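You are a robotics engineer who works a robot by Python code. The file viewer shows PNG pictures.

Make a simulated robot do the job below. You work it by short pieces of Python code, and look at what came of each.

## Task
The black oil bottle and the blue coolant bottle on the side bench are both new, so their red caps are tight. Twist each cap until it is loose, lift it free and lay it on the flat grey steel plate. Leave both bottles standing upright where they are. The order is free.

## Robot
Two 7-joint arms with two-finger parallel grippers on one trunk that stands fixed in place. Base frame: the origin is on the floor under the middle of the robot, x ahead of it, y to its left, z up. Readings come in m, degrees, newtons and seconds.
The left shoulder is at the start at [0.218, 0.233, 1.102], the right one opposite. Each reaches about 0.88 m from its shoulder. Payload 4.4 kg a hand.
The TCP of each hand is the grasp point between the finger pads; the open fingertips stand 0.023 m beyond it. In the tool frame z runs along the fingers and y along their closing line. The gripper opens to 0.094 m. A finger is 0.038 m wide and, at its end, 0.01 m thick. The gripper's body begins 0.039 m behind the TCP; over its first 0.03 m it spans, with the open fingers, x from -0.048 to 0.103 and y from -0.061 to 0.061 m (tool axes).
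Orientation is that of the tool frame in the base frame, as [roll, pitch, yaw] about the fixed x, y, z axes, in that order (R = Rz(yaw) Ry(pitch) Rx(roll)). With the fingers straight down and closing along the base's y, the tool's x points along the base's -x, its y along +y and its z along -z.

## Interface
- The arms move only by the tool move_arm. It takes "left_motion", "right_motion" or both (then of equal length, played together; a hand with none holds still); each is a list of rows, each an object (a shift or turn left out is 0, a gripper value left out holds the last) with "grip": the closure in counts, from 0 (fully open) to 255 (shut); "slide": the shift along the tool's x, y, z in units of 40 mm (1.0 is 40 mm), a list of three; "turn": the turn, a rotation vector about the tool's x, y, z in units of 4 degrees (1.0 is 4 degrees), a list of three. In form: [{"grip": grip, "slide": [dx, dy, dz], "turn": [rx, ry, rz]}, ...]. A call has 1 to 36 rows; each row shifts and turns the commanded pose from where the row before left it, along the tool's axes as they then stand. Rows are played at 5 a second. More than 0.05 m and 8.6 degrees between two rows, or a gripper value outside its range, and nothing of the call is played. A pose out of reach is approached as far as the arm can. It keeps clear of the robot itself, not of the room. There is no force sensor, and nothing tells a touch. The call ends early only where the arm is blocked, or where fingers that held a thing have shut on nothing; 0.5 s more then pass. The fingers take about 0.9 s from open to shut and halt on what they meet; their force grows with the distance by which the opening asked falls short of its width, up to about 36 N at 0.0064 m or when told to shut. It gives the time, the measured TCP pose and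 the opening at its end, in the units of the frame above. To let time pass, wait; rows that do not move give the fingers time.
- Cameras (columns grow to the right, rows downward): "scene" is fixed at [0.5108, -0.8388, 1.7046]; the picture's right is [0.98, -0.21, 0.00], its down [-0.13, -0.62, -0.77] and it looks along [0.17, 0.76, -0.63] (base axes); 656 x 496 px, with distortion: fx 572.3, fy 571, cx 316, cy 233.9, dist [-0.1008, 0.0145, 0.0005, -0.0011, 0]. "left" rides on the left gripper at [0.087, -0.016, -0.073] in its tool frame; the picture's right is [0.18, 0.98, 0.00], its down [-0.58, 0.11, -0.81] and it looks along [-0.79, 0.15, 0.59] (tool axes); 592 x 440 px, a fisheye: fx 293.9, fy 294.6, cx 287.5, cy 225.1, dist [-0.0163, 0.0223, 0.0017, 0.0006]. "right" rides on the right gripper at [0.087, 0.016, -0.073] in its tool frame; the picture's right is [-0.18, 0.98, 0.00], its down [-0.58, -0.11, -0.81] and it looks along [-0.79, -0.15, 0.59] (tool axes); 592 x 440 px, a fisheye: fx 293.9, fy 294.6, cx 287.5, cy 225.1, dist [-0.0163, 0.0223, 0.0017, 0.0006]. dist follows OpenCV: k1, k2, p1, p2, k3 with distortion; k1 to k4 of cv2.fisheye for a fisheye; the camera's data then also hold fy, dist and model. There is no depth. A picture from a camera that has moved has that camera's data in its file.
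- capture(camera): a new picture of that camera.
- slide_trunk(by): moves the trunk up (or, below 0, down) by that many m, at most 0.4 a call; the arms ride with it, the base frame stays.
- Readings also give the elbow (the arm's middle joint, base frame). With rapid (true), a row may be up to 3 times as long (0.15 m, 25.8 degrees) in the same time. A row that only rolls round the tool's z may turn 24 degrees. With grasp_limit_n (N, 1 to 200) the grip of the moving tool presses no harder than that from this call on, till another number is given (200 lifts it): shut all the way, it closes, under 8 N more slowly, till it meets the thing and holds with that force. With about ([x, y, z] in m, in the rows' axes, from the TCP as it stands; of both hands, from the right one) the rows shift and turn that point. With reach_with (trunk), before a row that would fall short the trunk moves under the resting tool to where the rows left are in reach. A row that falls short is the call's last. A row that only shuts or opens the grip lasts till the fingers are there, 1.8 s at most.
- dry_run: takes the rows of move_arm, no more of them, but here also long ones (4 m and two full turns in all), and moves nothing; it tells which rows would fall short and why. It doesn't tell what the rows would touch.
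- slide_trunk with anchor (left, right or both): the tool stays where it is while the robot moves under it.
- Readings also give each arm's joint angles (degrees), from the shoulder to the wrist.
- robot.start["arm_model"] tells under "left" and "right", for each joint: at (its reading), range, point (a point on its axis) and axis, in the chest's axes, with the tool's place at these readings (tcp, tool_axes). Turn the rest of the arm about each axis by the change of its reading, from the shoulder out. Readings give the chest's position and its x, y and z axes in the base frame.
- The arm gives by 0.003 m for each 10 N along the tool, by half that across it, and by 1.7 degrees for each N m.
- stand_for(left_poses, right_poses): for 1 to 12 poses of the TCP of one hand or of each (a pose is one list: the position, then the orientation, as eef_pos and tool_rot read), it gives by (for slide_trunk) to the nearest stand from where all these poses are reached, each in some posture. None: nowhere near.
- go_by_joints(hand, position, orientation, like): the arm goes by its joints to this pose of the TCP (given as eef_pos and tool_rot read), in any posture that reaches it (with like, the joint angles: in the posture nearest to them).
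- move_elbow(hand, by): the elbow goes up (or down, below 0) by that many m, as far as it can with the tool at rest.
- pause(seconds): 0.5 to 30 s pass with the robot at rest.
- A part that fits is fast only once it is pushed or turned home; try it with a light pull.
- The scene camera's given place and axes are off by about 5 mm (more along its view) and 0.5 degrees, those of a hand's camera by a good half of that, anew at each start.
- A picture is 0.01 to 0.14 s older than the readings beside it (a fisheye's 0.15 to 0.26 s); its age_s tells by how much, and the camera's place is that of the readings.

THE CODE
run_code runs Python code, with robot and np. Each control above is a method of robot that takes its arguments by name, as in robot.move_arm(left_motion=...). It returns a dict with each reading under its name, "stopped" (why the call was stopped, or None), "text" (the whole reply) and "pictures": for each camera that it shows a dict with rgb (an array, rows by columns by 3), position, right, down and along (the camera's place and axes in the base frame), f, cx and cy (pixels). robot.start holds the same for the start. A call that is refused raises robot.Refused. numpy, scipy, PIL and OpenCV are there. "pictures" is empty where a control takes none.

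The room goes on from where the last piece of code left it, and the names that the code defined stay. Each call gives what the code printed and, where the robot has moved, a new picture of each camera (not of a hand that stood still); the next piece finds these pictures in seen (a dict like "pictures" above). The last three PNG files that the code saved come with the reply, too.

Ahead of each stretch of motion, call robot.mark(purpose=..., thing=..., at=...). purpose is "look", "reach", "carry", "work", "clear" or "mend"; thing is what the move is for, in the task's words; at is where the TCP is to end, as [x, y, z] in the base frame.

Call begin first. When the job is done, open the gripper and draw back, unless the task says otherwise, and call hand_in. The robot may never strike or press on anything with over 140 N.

Request:
begin()

```text
The code runs in /workdir/runs/start0.
time: 0.0
left_eef_pos: [0.5321, 0.0904, 1.3012]
left_tool_rot: [-179.9, 0.0, 179.9]
left_gripper_width: 0.094
left_joint angles: [150.0, 62.5, -60.1, 102.8, -49.8, 115.2, -92.4]
left_elbow: [0.4934, 0.3944, 1.2945]
right_eef_pos: [0.4034, -0.3889, 1.2588]
right_tool_rot: [-180.0, 0.0, 180.0]
right_gripper_width: 0.0943
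right_joint angles: [86.2, 146.3, -21.2, 119.5, 144.8, -104.3, 24.7]
right_elbow: [0.0963, -0.5095, 1.3127]
trunk travel left (down, up): [-0.094, 0.294]
chest position: [0.1709, 0.0003, 1.0855]
chest axes: [[0.8412, -0.0003, -0.5407], [0.0004, 1.0, 0.0], [0.5407, -0.0002, 0.8412]]
at 0 s; pictures: scene, right, left
```

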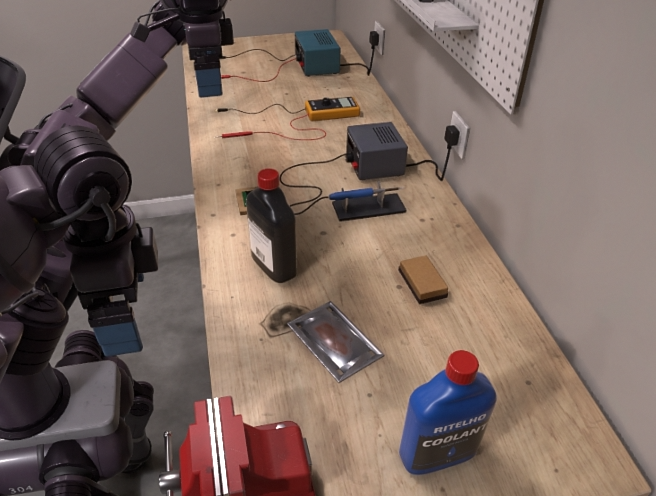

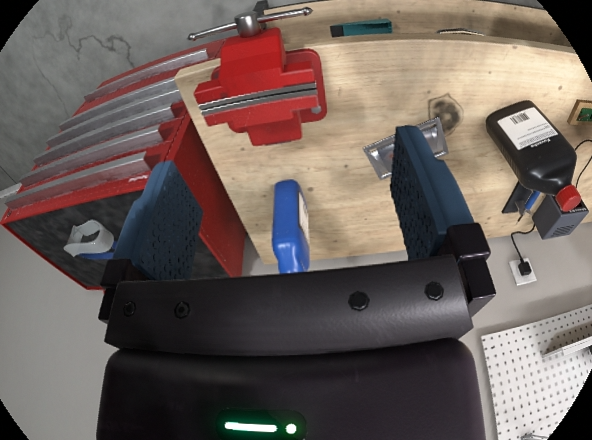

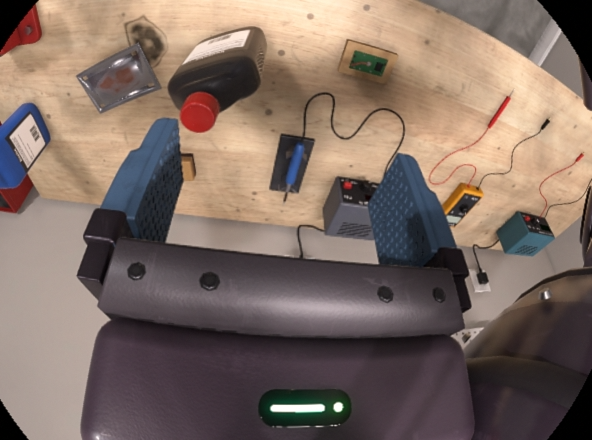

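```python
import cv2, json
from PIL import Image
s=robot.start
print(s.keys())
for k,v in s.items():
    if k not in('pictures','text'): print(k,v)
for c,p in s['pictures'].items():
    print(c,{k:(v if k!='rgb' else v.shape) for k,v in p.items()})
    Image.fromarray(p['rgb']).resize((p['rgb'].shape[1]*2,p['rgb'].shape[0]*2),Image.LANCZOS).save(f'{c}0.png')
```

```text
dict_keys(['stopped', 'text', 'time', 'left_eef_pos', 'left_tool_rot', 'left_gripper_width', 'left_joint angles', 'left_elbow', 'right_eef_pos', 'right_tool_rot', 'right_gripper_width', 'right_joint angles', 'right_elbow', 'trunk travel left (down, up)', 'chest position', 'chest axes', 'pictures', 'arm_model'])
stopped None
time 0.0
left_eef_pos [0.5321, 0.0904, 1.3012]
left_tool_rot [-179.9, 0.0, 179.9]
left_gripper_width 0.094
left_joint angles [150.0, 62.5, -60.1, 102.8, -49.8, 115.2, -92.4]
left_elbow [0.4934, 0.3944, 1.2945]
right_eef_pos [0.4034, -0.3889, 1.2588]
right_tool_rot [-180.0, 0.0, 180.0]
right_gripper_width 0.0943
right_joint angles [86.2, 146.3, -21.2, 119.5, 144.8, -104.3, 24.7]
right_elbow [0.0963, -0.5095, 1.3127]
trunk travel left (down, up) [-0.094, 0.294]
chest position [0.1709, 0.0003, 1.0855]
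chest axes [[0.8412, -0.0003, -0.5407], [0.0004, 1.0, 0.0], [0.5407, -0.0002, 0.8412]]
arm_model {'left': {'at': [149.96, 62.51, -60.08, 102.81, -49.76, 115.16, -92.43], 'range': [[-66.0, 170.0], [-23.0, 147.0], [-147.0, 147.0], [2.0, 144.0], [-164.0, 164.0], [-115.0, 115.0], [-172.0, 172.0]], 'point': [[0.02, 0.1708, 0.0], [0.0309, 0.2327, 0.0389], [0.0705, 0.2888, 0.1279], [0.1588, 0.394, 0.3533], [0.1469, 0.3037, 0.4236], [0.1004, 0.0912, 0.5126], [0.1301, 0.0912, 0.4663]], 'axis': [[0.0, -0.9553, -0.2955], [-0.8657, -0.1479, 0.4783], [-0.352, -0.4995, -0.7916], [0.9279, -0.2975, -0.2249], [0.1981, 0.9042, -0.3785], [0.8405, 0.0419, 0.5401], [-0.5406, 0.0004, 0.8413]], 'slides': [False, False, False, False, False, False, False], 'tcp': [0.1879, 0.0911, 0.3763], 'tool_axes': [[-0.8413, 0.0005, -0.5406], [0.0006, 1.0, -0.0001], [0.5406, -0.0004, -0.8413]]}, 'right': {'at': [86.24, 146.28, -21.18, 119.5, 144.76, -104.34, 24.69], 'range': [[-66.0, 170.0], [-23.0, 147.0], [-147.0, 147.0], [2.0, 144.0], [-164.0, 164.0], [-115.0, 115.0], [-172.0, 172.0]], 'point': [[0.02, -0.1708, 0.0], [0.0418, -0.2387, 0.0195], [-0.0289, -0.3207, 0.0497], [-0.183, -0.5101, 0.1499], [-0.1279, -0.4847, 0.2477], [0.0146, -0.3897, 0.4086], [0.0444, -0.3897, 0.3623]], 'axis': [[0.0, -0.9553, 0.2955], [-0.0656, -0.2949, -0.9533], [-0.6292, -0.7292, 0.2689], [-0.6985, 0.6823, 0.2159], [0.6066, 0.4043, 0.6845], [0.3513, -0.9087, 0.2254], [0.5407, 0.0003, -0.8413]], 'slides': [False, False, False, False, False, False, False], 'tcp': [0.1022, -0.3896, 0.2723], 'tool_axes': [[-0.8413, 0.0003, -0.5407], [0.0001, 1.0, 0.0004], [0.5407, 0.0003, -0.8413]]}}
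scene {'position': array([ 0.5108, -0.8388,  1.7046]), 'right': array([ 0.977 , -0.2131,  0.    ]), 'down': array([-0.1349, -0.6185, -0.7741]), 'along': array([ 0.165 ,  0.7563, -0.633 ]), 'f': 572.3, 'cx': 316.0, 'cy': 233.9, 'fy': 571.0, 'dist': array([-0.1008,  0.0145,  0.0005, -0.0011,  0.    ]), 'model': 'radial', 'age_s': 0.118, 'rgb': (496, 656, 3)}
right {'position': array([ 0.3158, -0.3738,  1.3326]), 'right': array([1.853e-01, 9.827e-01, 9.000e-04]), 'down': array([ 0.5811, -0.1103,  0.8063]), 'along': array([ 0.7925, -0.1488, -0.5914]), 'f': 293.9, 'cx': 287.5, 'cy': 225.1, 'fy': 294.6, 'dist': array([-0.0163,  0.0223,  0.0017,  0.0006]), 'model': 'fisheye', 'age_s': 0.254, 'rgb': (440, 592, 3)}
left {'position': array([0.4453, 0.0753, 1.3761]), 'right': array([-0.1825,  0.9832, -0.0011]), 'down': array([0.5813, 0.1088, 0.8064]), 'along': array([ 0.793 ,  0.1465, -0.5913]), 'f': 293.9, 'cx': 287.5, 'cy': 225.1, 'fy': 294.6, 'dist': array([-0.0163,  0.0223,  0.0017,  0.0006]), 'model': 'fisheye', 'age_s': 0.189, 'rgb': (440, 592, 3)}
at 0 s; pictures: scene0.png, right0.png, left0.png
```

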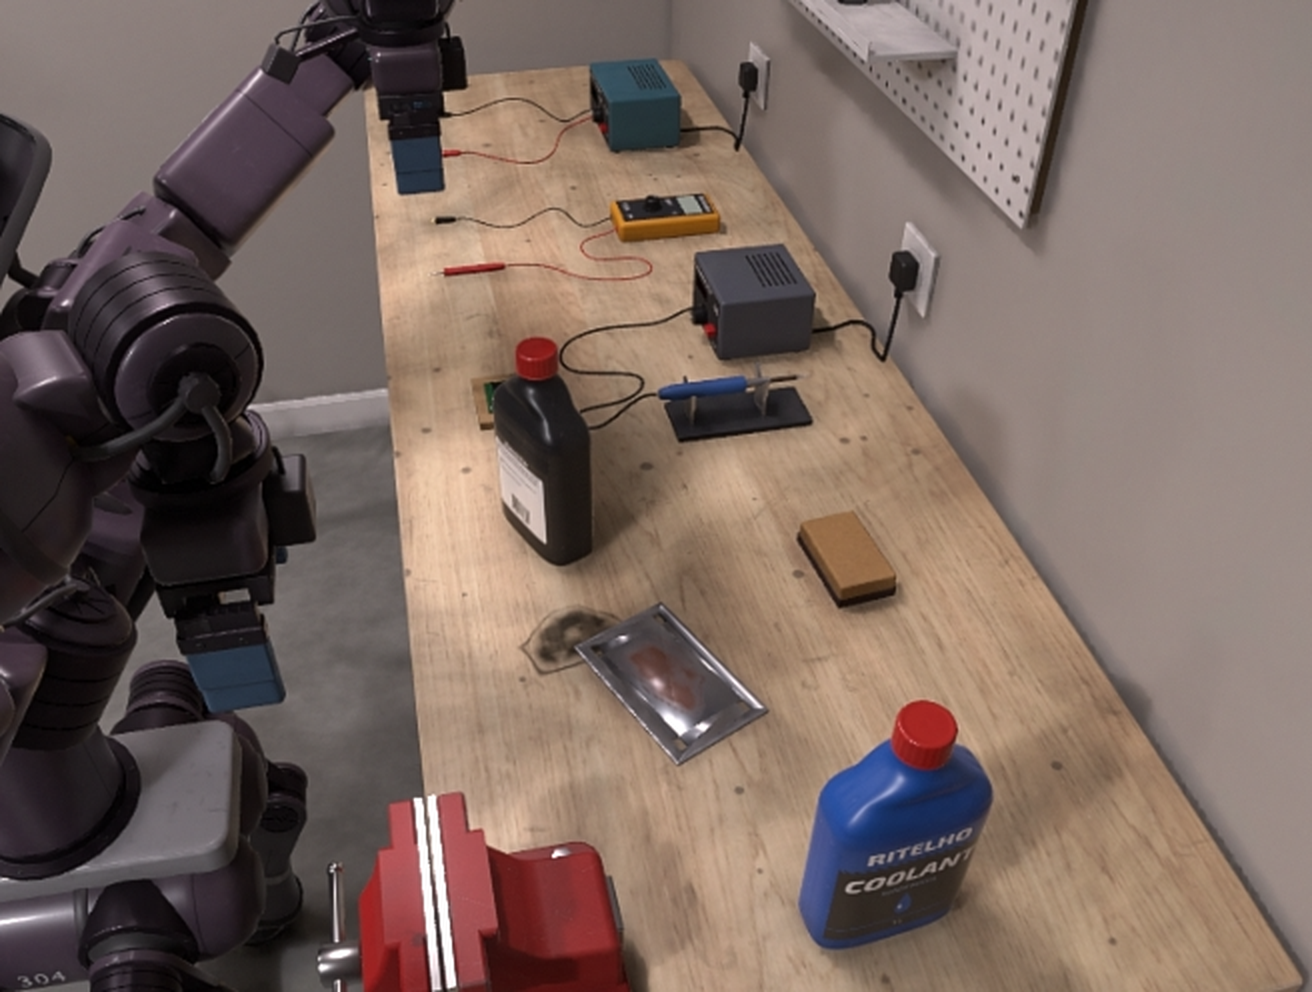

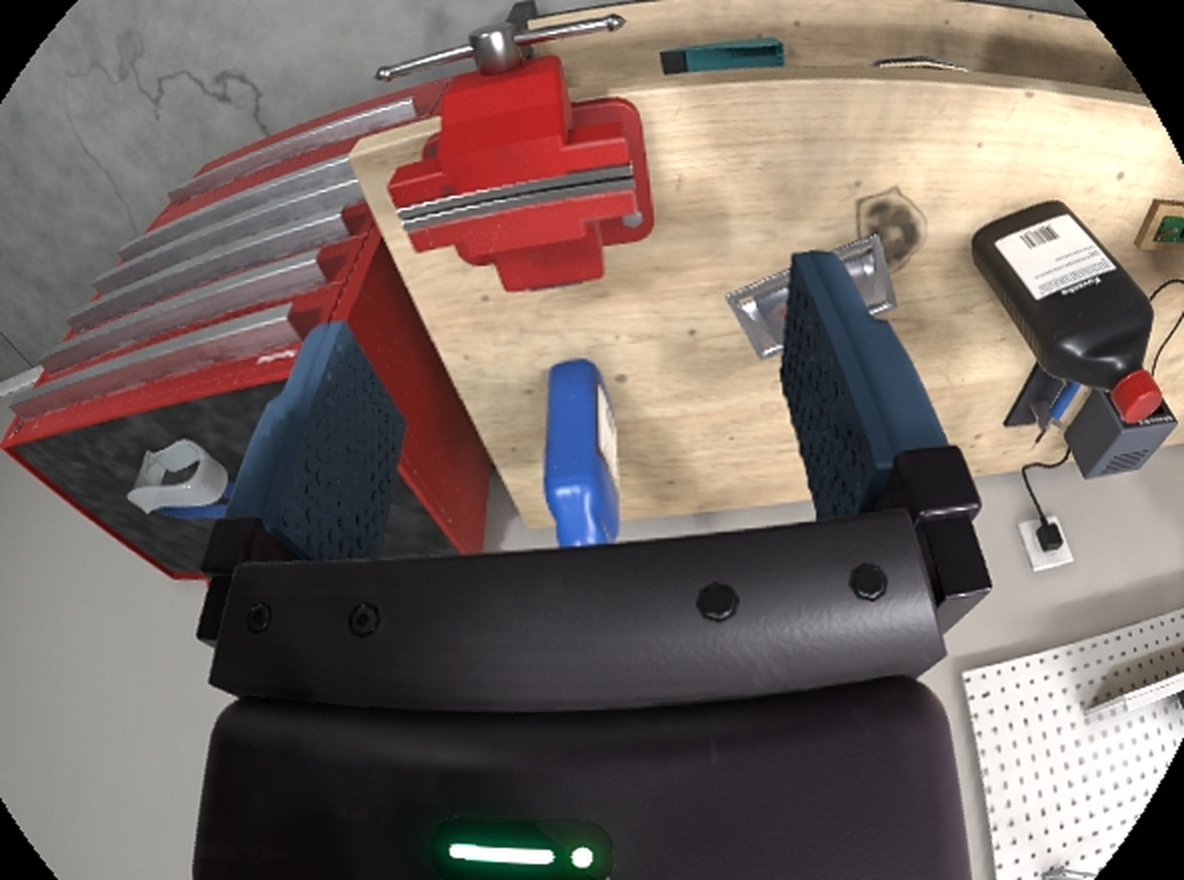

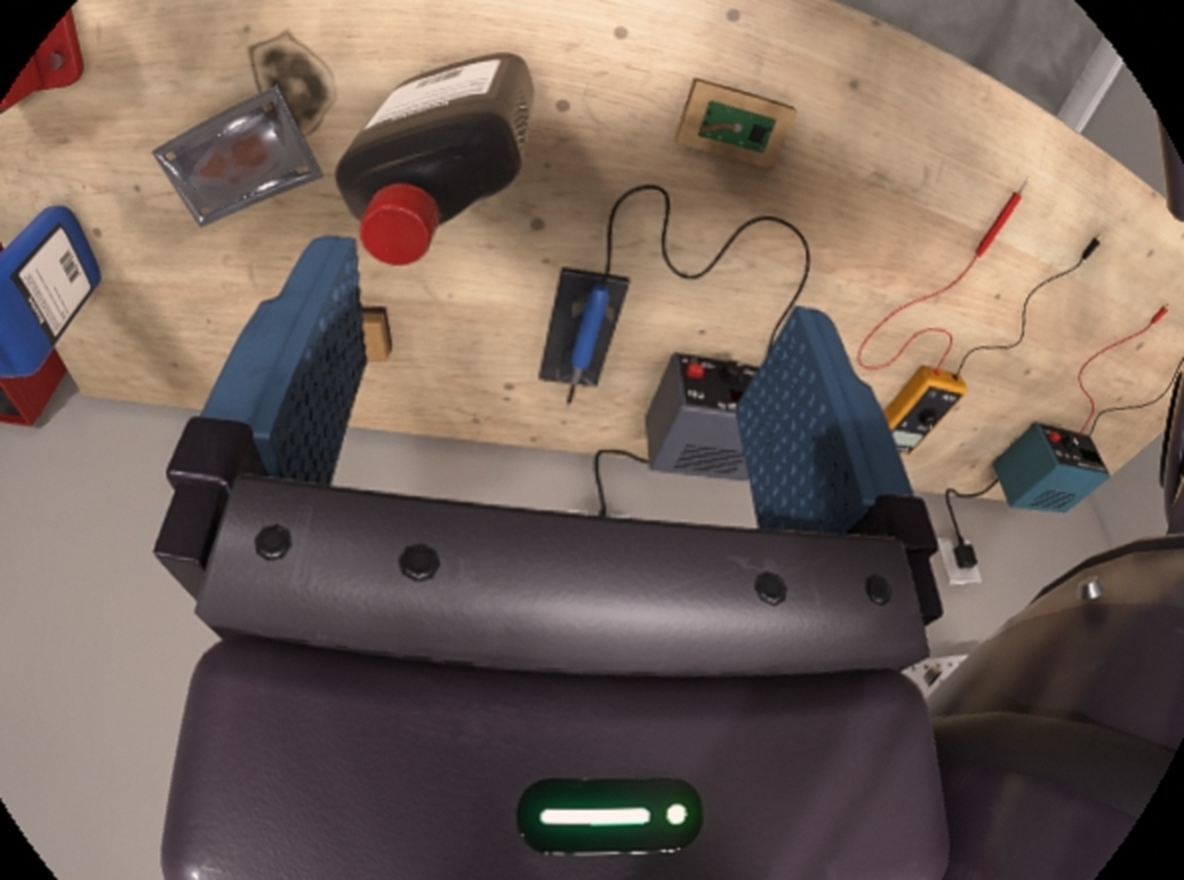

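```python
from scipy.spatial.transform import Rotation as Rot
from scipy.optimize import least_squares
def Kof(p): return np.array([[p['f'],0,p['cx']],[0,p.get('fy',p['f']),p['cy']],[0,0,1.]])
def Rof(p): return np.stack([p['right'],p['down'],p['along']],1)
def ray(p,u,v):
    pt=np.array([[[u,v]]],float)
    if p['model']=='fisheye': n=cv2.fisheye.undistortPoints(pt,Kof(p),np.array(p['dist'],float))[0,0]
    else: n=cv2.undistortPoints(pt,Kof(p),np.array(p['dist'],float))[0,0]
    d=Rof(p)@np.array([n[0],n[1],1.]); return np.array(p['position'],float),d/np.linalg.norm(d)
def proj(p,X):
    X=np.atleast_2d(np.array(X,float)); c=(X-p['position'])@Rof(p)
    K=Kof(p);D=np.array(p['dist'],float)
    if p['model']=='fisheye':
        r=np.hypot(c[:,0],c[:,1]); th=np.arctan2(r,c[:,2]); td=th*(1+D[0]*th**2+D[1]*th**4+D[2]*th**6+D[3]*th**8)
        s_=td/np.maximum(r,1e-9)
        return np.stack([K[0,0]*c[:,0]*s_+K[0,2],K[1,1]*c[:,1]*s_+K[1,2]],1)
    return cv2.projectPoints(c,np.zeros(3),np.zeros(3),K,D)[0][:,0]
def tri(*rs):
    A=np.zeros((3,3));b=np.zeros(3)
    for o,d in rs:
        M=np.eye(3)-np.outer(d,d);A+=M;b+=M@o
    X=np.linalg.solve(A,b)
    return X,[round(float(np.linalg.norm(np.cross(X-o,d))),4) for o,d in rs]
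def onz(p,u,v,z):
    o,d=ray(p,u,v); return o+d*(z-o[2])/d[2]
def crop(p,x0,y0,x1,y1,name,k=6,pts=None,grid=10):
    im=p['rgb'][y0:y1,x0:x1]
    im=cv2.resize(im,None,fx=k,fy=k,interpolation=cv2.INTER_CUBIC).copy()
    if grid:
        for x in range((x0//grid+1)*grid,x1,grid):
            X=int((x-x0+.5)*k); cv2.line(im,(X,0),(X,8),(255,255,0),1)
            if x%(2*grid)==0: cv2.putText(im,str(x),(X-12,20),0,0.4,(255,255,0),1)
        for y in range((y0//grid+1)*grid,y1,grid):
            Y=int((y-y0+.5)*k); cv2.line(im,(0,Y),(8,Y),(255,255,0),1)
            if y%(2*grid)==0: cv2.putText(im,str(y),(10,Y+4),0,0.4,(255,255,0),1)
    if pts is not None:
        for u,v in pts:
            cv2.circle(im,(int((u-x0+.5)*k),int((v-y0+.5)*k)),1,(0,255,0),-1)
    Image.fromarray(im).save(name)
P0=s['pictures']
np.set_printoptions(precision=4,suppress=True)
crop(P0['scene'],220,155,400,395,'a.png',5)
crop(P0['left'],60,10,290,150,'b.png',5)
crop(P0['right'],350,70,592,230,'c.png',5)
```

```text
at 0 s; pictures: a.png, b.png, c.png
```

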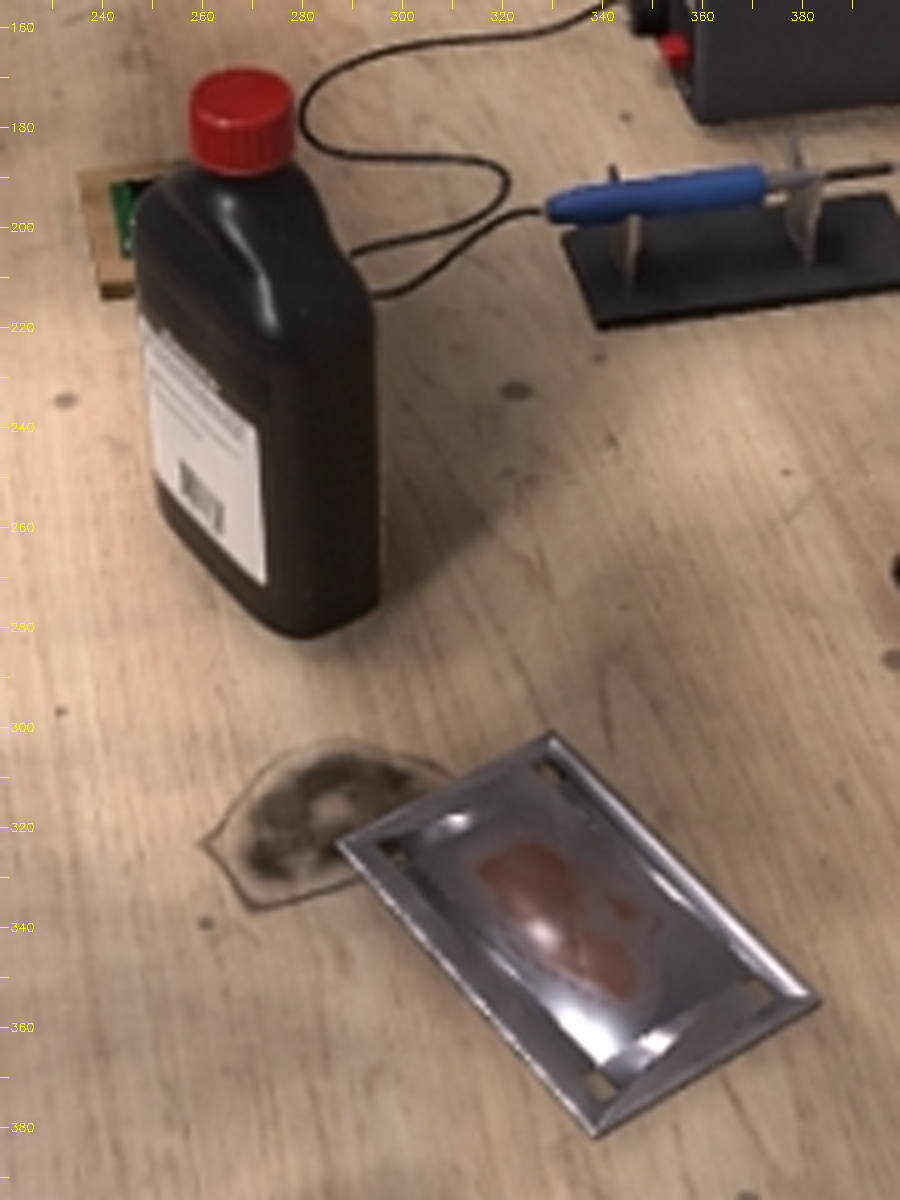

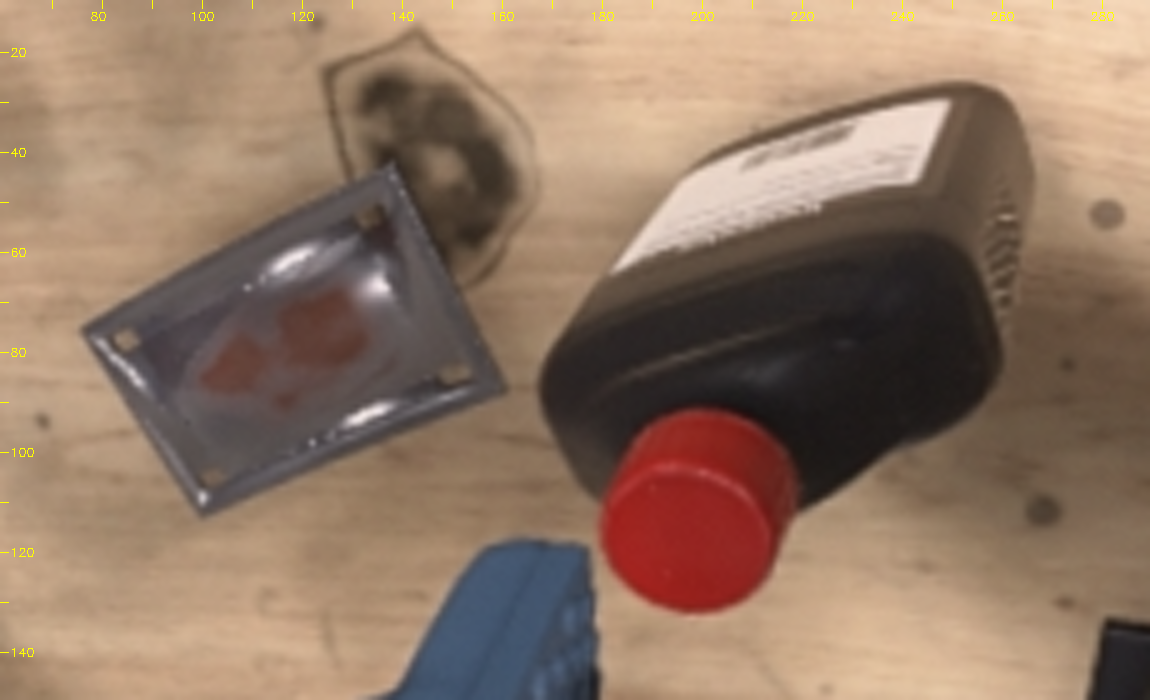

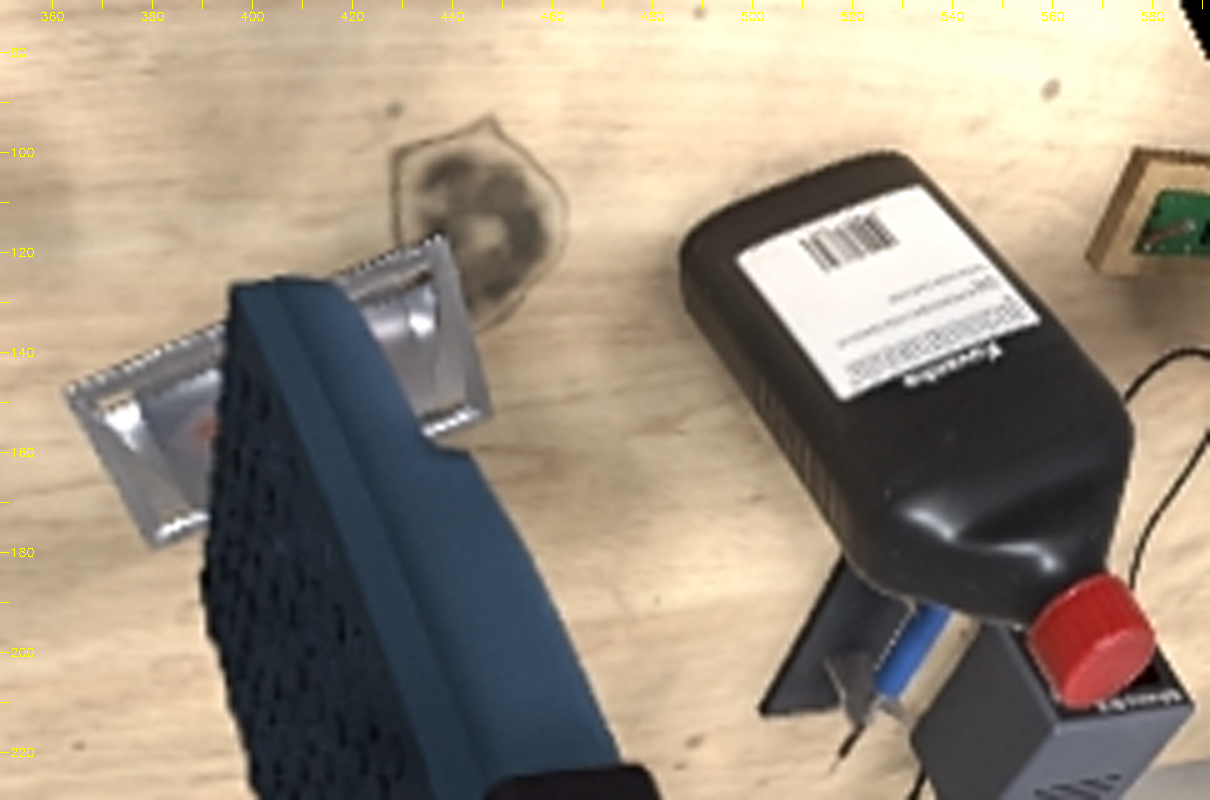

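```python
S,L,Rr=P0['scene'],P0['left'],P0['right']
def c2(x0,y0,k): return lambda X,Y:(x0+X/k-.5,y0+Y/k-.5)
a=c2(220,155,5);b=c2(60,10,5);c=c2(350,70,5)
pts={'stain1':(a(203,848),b(417,31),c(490,117)),
'stain2':(a(250,910),b(324,71),c(394,154)),
'knot':(a(206,923),b(317,22),c(394,109)),
'pl1':(a(335,844),b(392,162),c(443,233)),
'pl2':(a(553,731),b(509,391),c(494,416)),
'pl3':(a(822,1001),b(203,519),c(154,549)),
'pl4':(a(597,1138),b(80,331),c(64,390)),
'captop':(a(241,94),b(688,538),c(1105,665)),
'lab_br':(a(265,585),b(680,183),c(738,258)),
'lab_tr':(a(256,424),b(610,272),c(843,401)),
'lab_bl':(a(160,478),b(951,99),c(920,186)),
'lab_tl':(a(142,335),b(918,183),c(1042,320)),
}
for k,(u,v,w) in pts.items():
    print(k,tri(ray(S,*u),ray(L,*v),ray(Rr,*w)), tri(ray(L,*v),ray(Rr,*w))[0])
crop(S,380,335,520,490,'a.png',7)
crop(L,0,80,100,220,'b.png',7)
crop(Rr,240,160,340,290,'c.png',7)
```

```text
stain1 (array([ 0.5634, -0.1354,  0.9117]), [0.0073, 0.0036, 0.0086]) [ 0.5687 -0.1383  0.8991]
stain2 (array([ 0.5759, -0.1703,  0.9132]), [0.008, 0.0041, 0.0096]) [ 0.5825 -0.1743  0.899 ]
knot (array([ 0.5592, -0.1718,  0.9118]), [0.0078, 0.0038, 0.0094]) [ 0.5648 -0.1758  0.898 ]
pl1 (array([ 0.61  , -0.1469,  0.9141]), [0.0079, 0.0034, 0.0096]) [ 0.6168 -0.1505  0.9002]
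pl2 (array([ 0.7   , -0.1086,  0.9148]), [0.0077, 0.0027, 0.0094]) [ 0.7083 -0.1114  0.9013]
pl3 (array([ 0.761 , -0.2528,  0.9134]), [0.0066, 0.003, 0.0085]) [ 0.7701 -0.2582  0.9011]
pl4 (array([ 0.6716, -0.291 ,  0.9127]), [0.0065, 0.004, 0.0087]) [ 0.6796 -0.2973  0.8997]
captop (array([0.6119, 0.0144, 1.1338]), [0.0099, 0.0014, 0.01]) [0.618  0.0127 1.124 ]
lab_br (array([ 0.6036, -0.0366,  0.9444]), [0.0079, 0.0031, 0.0091]) [ 0.6099 -0.0378  0.9318]
lab_tr (array([ 0.6037, -0.0353,  1.0223]), [0.0092, 0.0018, 0.01]) [ 0.6094 -0.0373  1.0106]
lab_bl (array([0.5718, 0.0423, 0.9401]), [0.0063, 0.0017, 0.0069]) [0.5759 0.0426 0.9302]
lab_tl (array([0.5716, 0.0425, 1.0172]), [0.005, 0.0025, 0.005]) [0.576  0.0431 1.0107]
at 0 s; pictures: a.png, b.png, c.png
```

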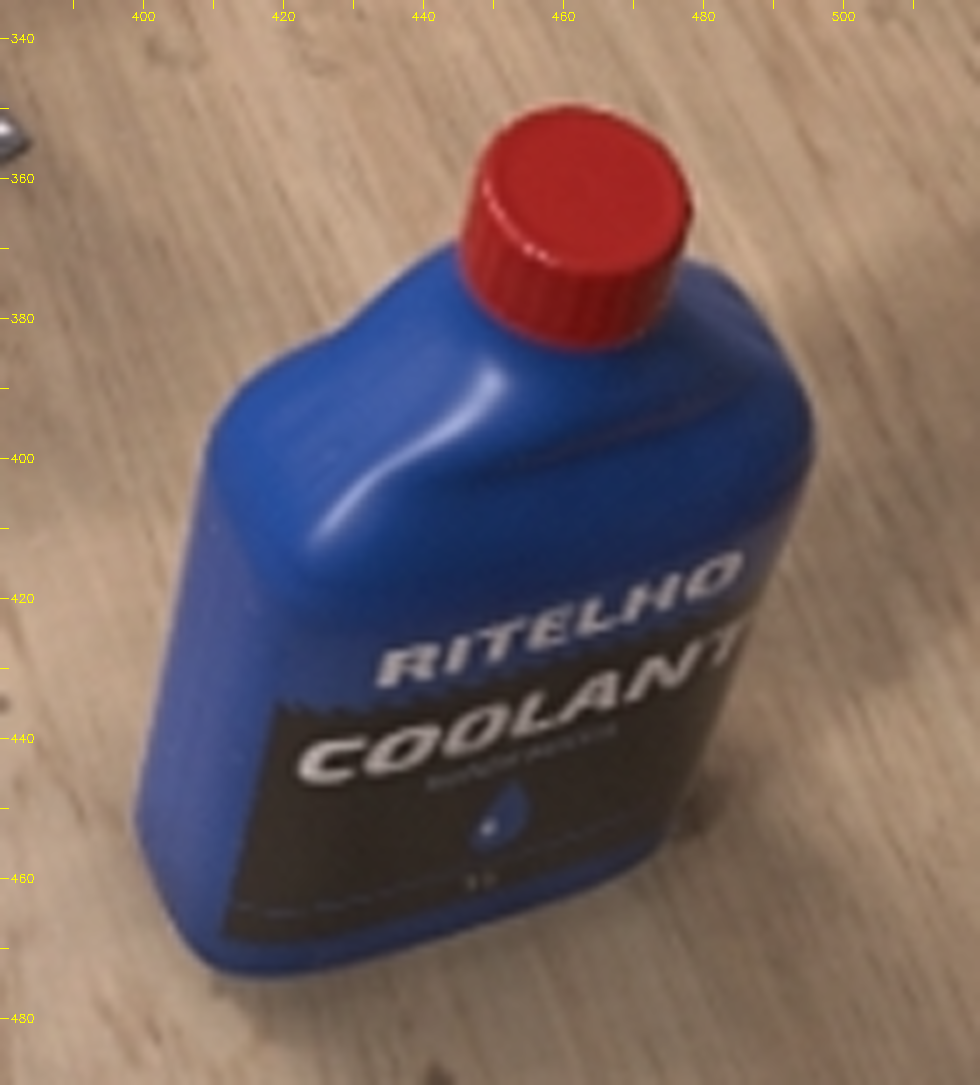

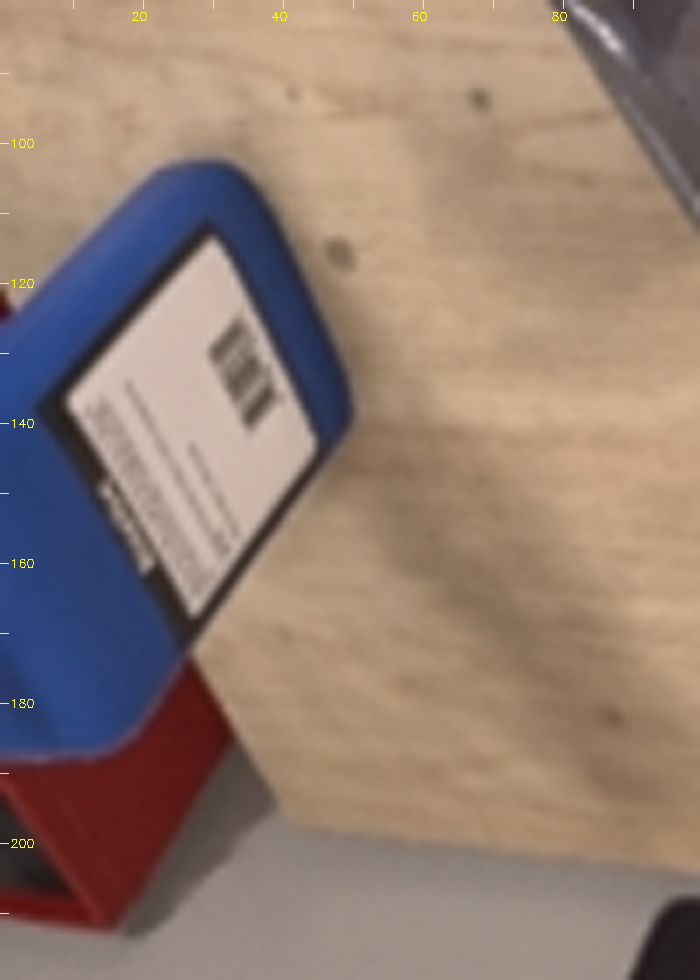

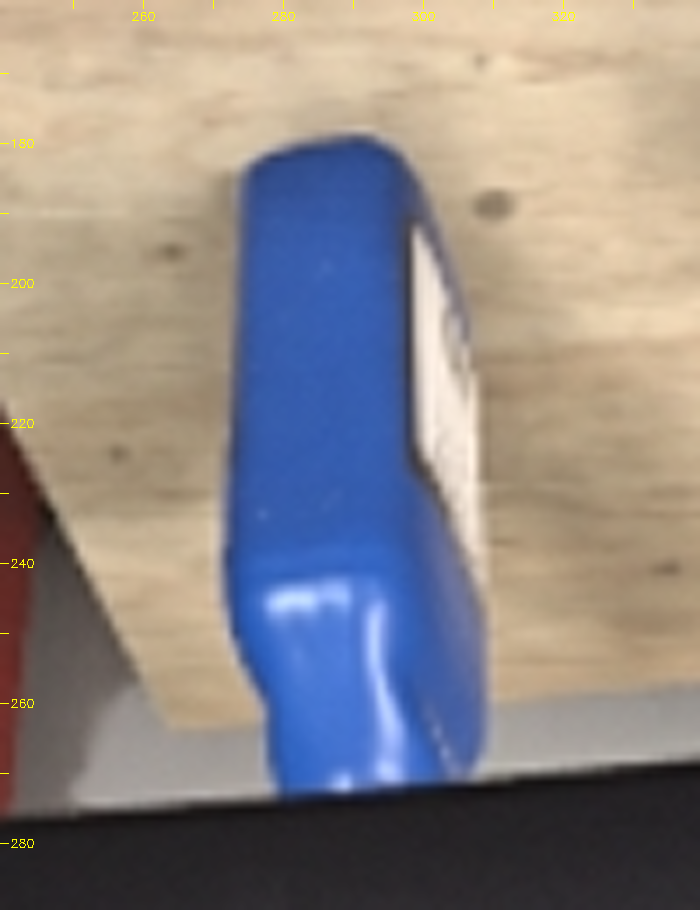

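```python
def ortho(p,z,x0=0.42,x1=1.15,y0=-0.65,y1=0.45,res=0.001):
    xs=np.arange(x1,x0,-res);ys=np.arange(y1,y0,-res)
    Y,X=np.meshgrid(ys,xs)
    uv=proj(p,np.stack([X.ravel(),Y.ravel(),np.full(X.size,z)],1)).astype(np.float32).reshape(X.shape+(2,))
    return cv2.remap(p['rgb'],uv[...,0],uv[...,1],cv2.INTER_CUBIC)
for n,p in zip('abc',(S,L,Rr)): Image.fromarray(ortho(p,0.9)).save(n+'.png')
```

```text
at 0 s; pictures: a.png, b.png, c.png
```

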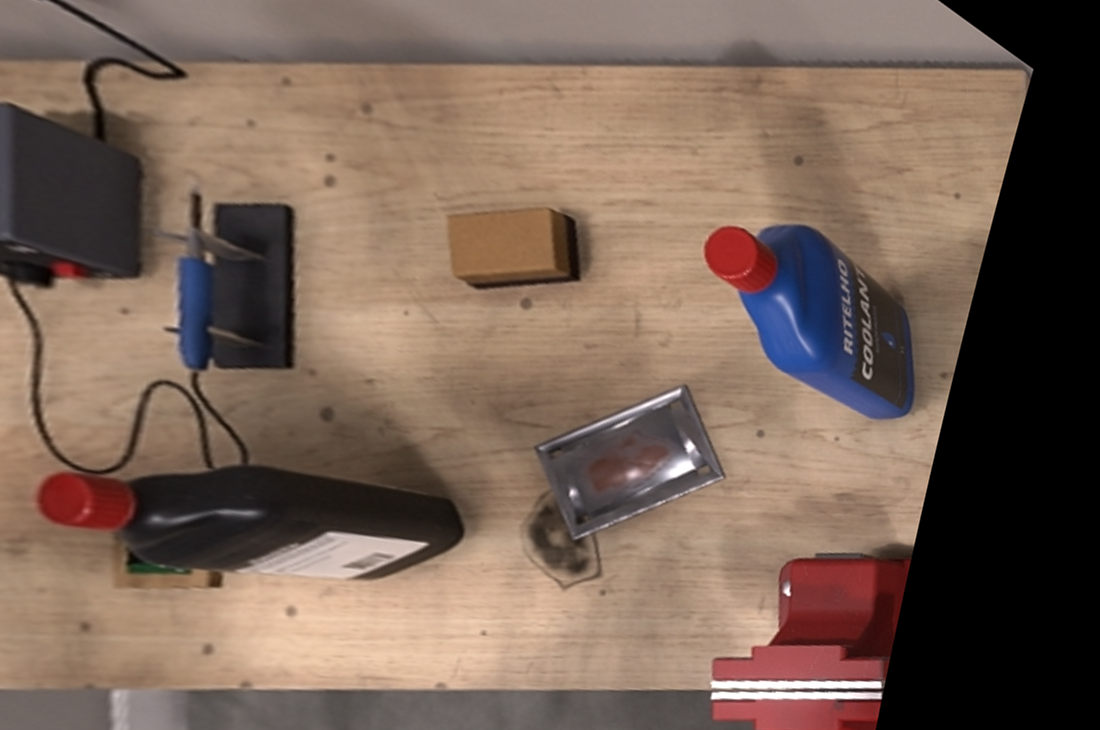

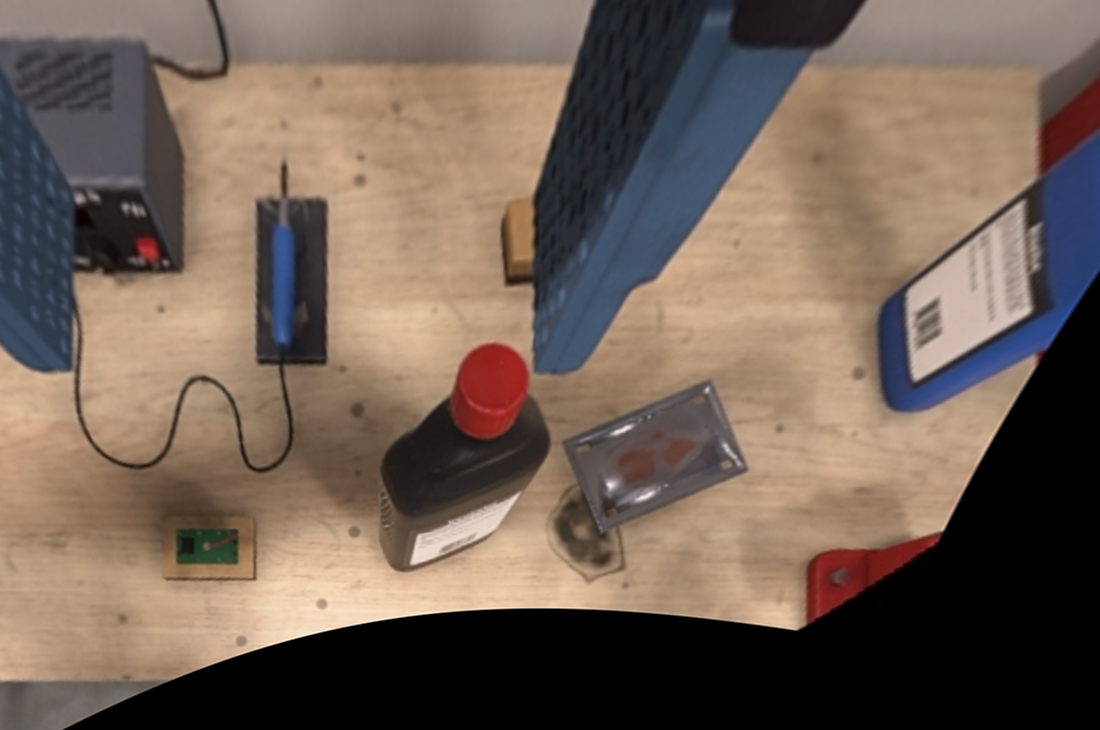

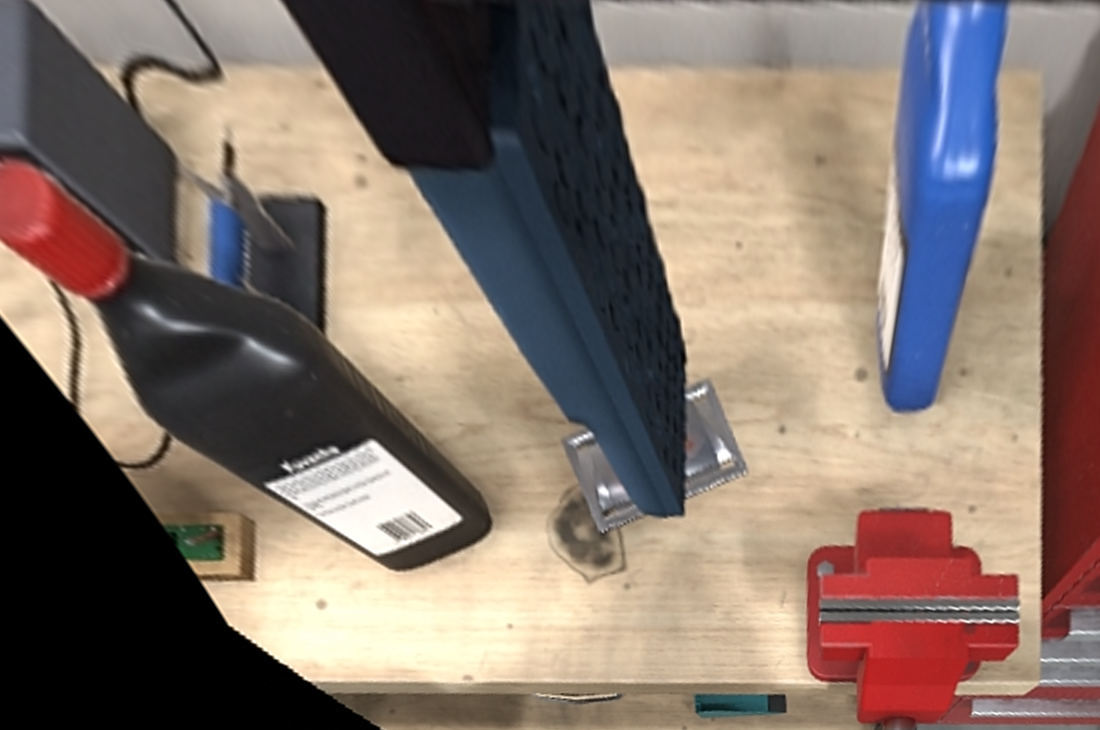

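```python
def o2w(c,r,z=0.9): return np.array([1.15-r*.001,0.45-c*.001,z])
kn=[((330,181),(360,180),(361,182)),((330,158),(360,157),(361,158)),((327,414),(357,410),None),((291,611),(322,604),(321,604)),
((208,649),(241,640),None),((85,626),(122,619),None),((760,434),(779,428),(782,429)),((798,160),(817,158),(821,160)),
((484,633),None,(510,625)),((943,375),None,(964,369)),((957,196),None,(977,195)),((366,108),(395,109),None),((124,311),(161,309),None),((433,313),(462,311),None),((441,686),None,(468,678)),((286,81),(317,83),None)]
obs=[] # (cam, idx, uv)
X0=[];flat=[]
cams=[S,L,Rr]
for t in kn:
    i=len(X0); X0.append(o2w(*(t[1] or t[2]))); flat.append(True)
    for ci,q in enumerate(t):
        if q: obs.append((ci,i,proj(cams[ci],o2w(*q))[0]))
for k,t in pts.items():
    i=len(X0); X0.append(tri(ray(L,*t[1]),ray(Rr,*t[2]))[0]); flat.append(k in('stain1','stain2','knot'))
    for ci,q in enumerate(t):
        if ci==0 and k in('lab_bl','lab_tl'): continue
        obs.append((ci,i,np.array(q)))
def adj(p,d):
    q=dict(p); R=Rot.from_rotvec(d[3:]).as_matrix()
    M=Rof(p)@R
    q['position']=p['position']+Rof(p)@d[:3]; q['right'],q['down'],q['along']=M.T
    return q
X0=np.array(X0)
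def res(v):
    cs=[adj(cams[i],v[6*i:6*i+6]) for i in range(3)]; zt=v[18]; X=v[19:].reshape(-1,3)
    r=[(proj(cs[ci],X[i])[0]-uv)/0.5 for ci,i,uv in obs]
    r.append((X[flat,2]-zt)/0.0002)
    r.append(v[:6]/np.array([.005,.005,.01,.009,.009,.009]));r.append(v[6:18]/np.tile([.003,.003,.004,.005,.005,.005],2))
    return np.concatenate(r)
sol=least_squares(res,np.r_[np.zeros(18),.9,X0.ravel()],loss='soft_l1')
v=sol.x; print(v[:18].reshape(3,6),v[18]); print(np.abs(sol.fun).max(), np.sqrt(np.mean(sol.fun**2)))
for k,x in zip(pts,v[19:].reshape(-1,3)[len(kn):]): print(k,x)
CAL={'scene':v[:6].copy(),'left':v[6:12].copy(),'right':v[12:18].copy()}
S2,L2,R2=adj(S,CAL['scene']),adj(L,CAL['left']),adj(Rr,CAL['right'])
# check with fingertips
def pose(r,h): return np.array(r[h+'_eef_pos']),Rot.from_euler('xyz',r[h+'_tool_rot'],degrees=True).as_matrix()
def tips(r,h):
    p,R=pose(r,h);w=r[h+'_gripper_width']/2
    return np.array([p+R@np.array([x,y,0.023]) for x in(-.019,.019) for y in(-w-.01,-w,w,w+.01)])
crop(S2,70,290,170,370,'a.png',9,pts=proj(S2,tips(s,'right')))
crop(S2,170,40,250,110,'b.png',10,pts=proj(S2,tips(s,'left')))
```

```text
[[ 0.0047  0.0079  0.0027 -0.007   0.0016 -0.0002]
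 [-0.0005  0.0011 -0.0031  0.0031 -0.0018  0.0008]
 [ 0.0016 -0.0009 -0.001  -0.0013  0.0013 -0.0001]] 0.9042942797494194
1.588946643652843 0.41457343193799956
stain1 [ 0.565  -0.1391  0.9043]
stain2 [ 0.5781 -0.1741  0.9043]
knot [ 0.5607 -0.1759  0.9043]
pl1 [ 0.6123 -0.1506  0.9059]
pl2 [ 0.7033 -0.112   0.9063]
pl3 [ 0.7644 -0.2577  0.9063]
pl4 [ 0.6743 -0.2962  0.9059]
captop [0.6144 0.0117 1.1269]
lab_br [ 0.606  -0.0392  0.9356]
lab_tr [ 0.606  -0.0381  1.0144]
lab_bl [0.5725 0.0412 0.9341]
lab_tl [0.5729 0.0418 1.0138]
at 0 s; pictures: a.png, b.png
```

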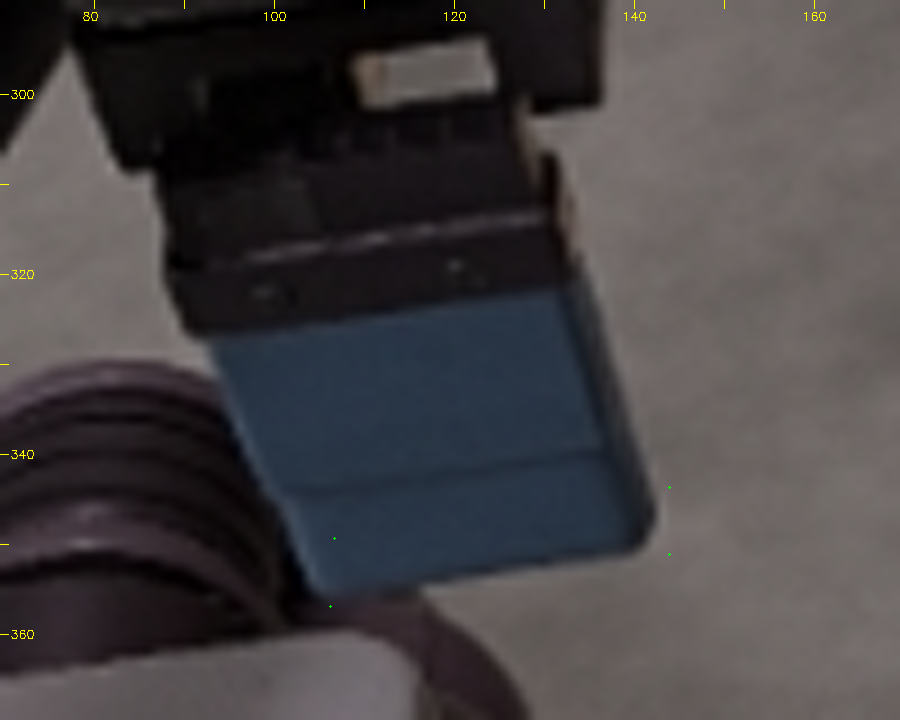

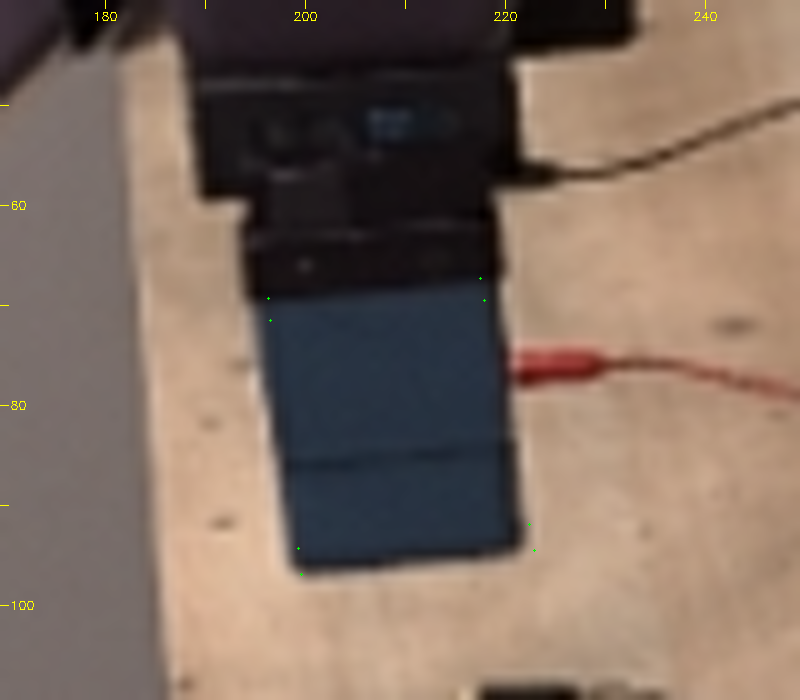

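```python
tr=tips(s,'right');tl=tips(s,'left')
fix=[((tr[0]+tr[4])/2,np.array([122.8,353.3])),((tl[0]+tl[4])/2,np.array([210.3,95.7]))]
def res2(v):
    c0=adj(S,v[:6])
    return np.concatenate([res(v)]+[(proj(c0,X)[0]-uv)/0.7 for X,uv in fix])
sol=least_squares(res2,v,loss='soft_l1');v=sol.x
print(v[:18].reshape(3,6),v[18])
for k,x in zip(pts,v[19:].reshape(-1,3)[len(kn):]): print(k,x)
CAL={'scene':v[:6].copy(),'left':v[6:12].copy(),'right':v[12:18].copy()}
S2,L2,R2=adj(S,CAL['scene']),adj(L,CAL['left']),adj(Rr,CAL['right'])
ZT=v[18]
a=c2(380,335,7);b=c2(0,80,7);c=c2(240,160,7)
print('label near bottom',tri(ray(L2,*b(215,235)),ray(R2,*c(414,224))))
print('label near top',tri(ray(L2,*b(66,400)),ray(R2,*c(416,462))))
for z in(0.93,0.934): print(onz(L2,*b(215,235),z),onz(L2,*b(318,442),z))
for z in(1.01,1.015,1.02): print(onz(L2,*b(66,400),z),onz(L2,*b(195,617),z))
for z in(1.11,1.12,1.13,1.14,1.15): print('cap',onz(S2,*a(586,188),z))
crop(S,140,380,330,496,'a.png',6)
crop(Rr,170,0,340,160,'b.png',6)
```

```text
[[ 0.0076  0.0086  0.0022 -0.0066  0.0006 -0.0006]
 [-0.0003  0.0017 -0.0017  0.003  -0.0012  0.0003]
 [ 0.0016 -0.0004  0.0005 -0.0015  0.0017 -0.0004]] 0.9030880368654697
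stain1 [ 0.5669 -0.1389  0.9031]
stain2 [ 0.5799 -0.174   0.9031]
knot [ 0.5626 -0.1758  0.9031]
pl1 [ 0.6143 -0.1504  0.9046]
pl2 [ 0.7054 -0.1116  0.905 ]
pl3 [ 0.7667 -0.2576  0.9051]
pl4 [ 0.6765 -0.2962  0.9046]
captop [0.6162 0.0122 1.1261]
lab_br [ 0.6079 -0.0388  0.9344]
lab_tr [ 0.6078 -0.0377  1.0134]
lab_bl [0.5742 0.0417 0.9329]
lab_tl [0.5746 0.0423 1.0128]
label near bottom (array([ 0.7447, -0.429 ,  0.9332]), [0.0003, 0.0003])
label near top (array([ 0.746 , -0.4305,  1.014 ]), [0.0018, 0.0018])
[ 0.7465 -0.4323  0.93  ] [ 0.8308 -0.4248  0.93  ]
[ 0.7438 -0.4278  0.934 ] [ 0.8273 -0.4203  0.934 ]
[ 0.7471 -0.4336  1.01  ] [ 0.834  -0.4265  1.01  ]
[ 0.743  -0.4267  1.015 ] [ 0.8287 -0.4197  1.015 ]
[ 0.7389 -0.4198  1.02  ] [ 0.8234 -0.4129  1.02  ]
cap [ 0.7983 -0.4426  1.11  ]
cap [ 0.7935 -0.4494  1.12  ]
cap [ 0.7887 -0.4563  1.13  ]
cap [ 0.7839 -0.4631  1.14  ]
cap [ 0.7791 -0.47    1.15  ]
at 0 s; pictures: a.png, b.png
```

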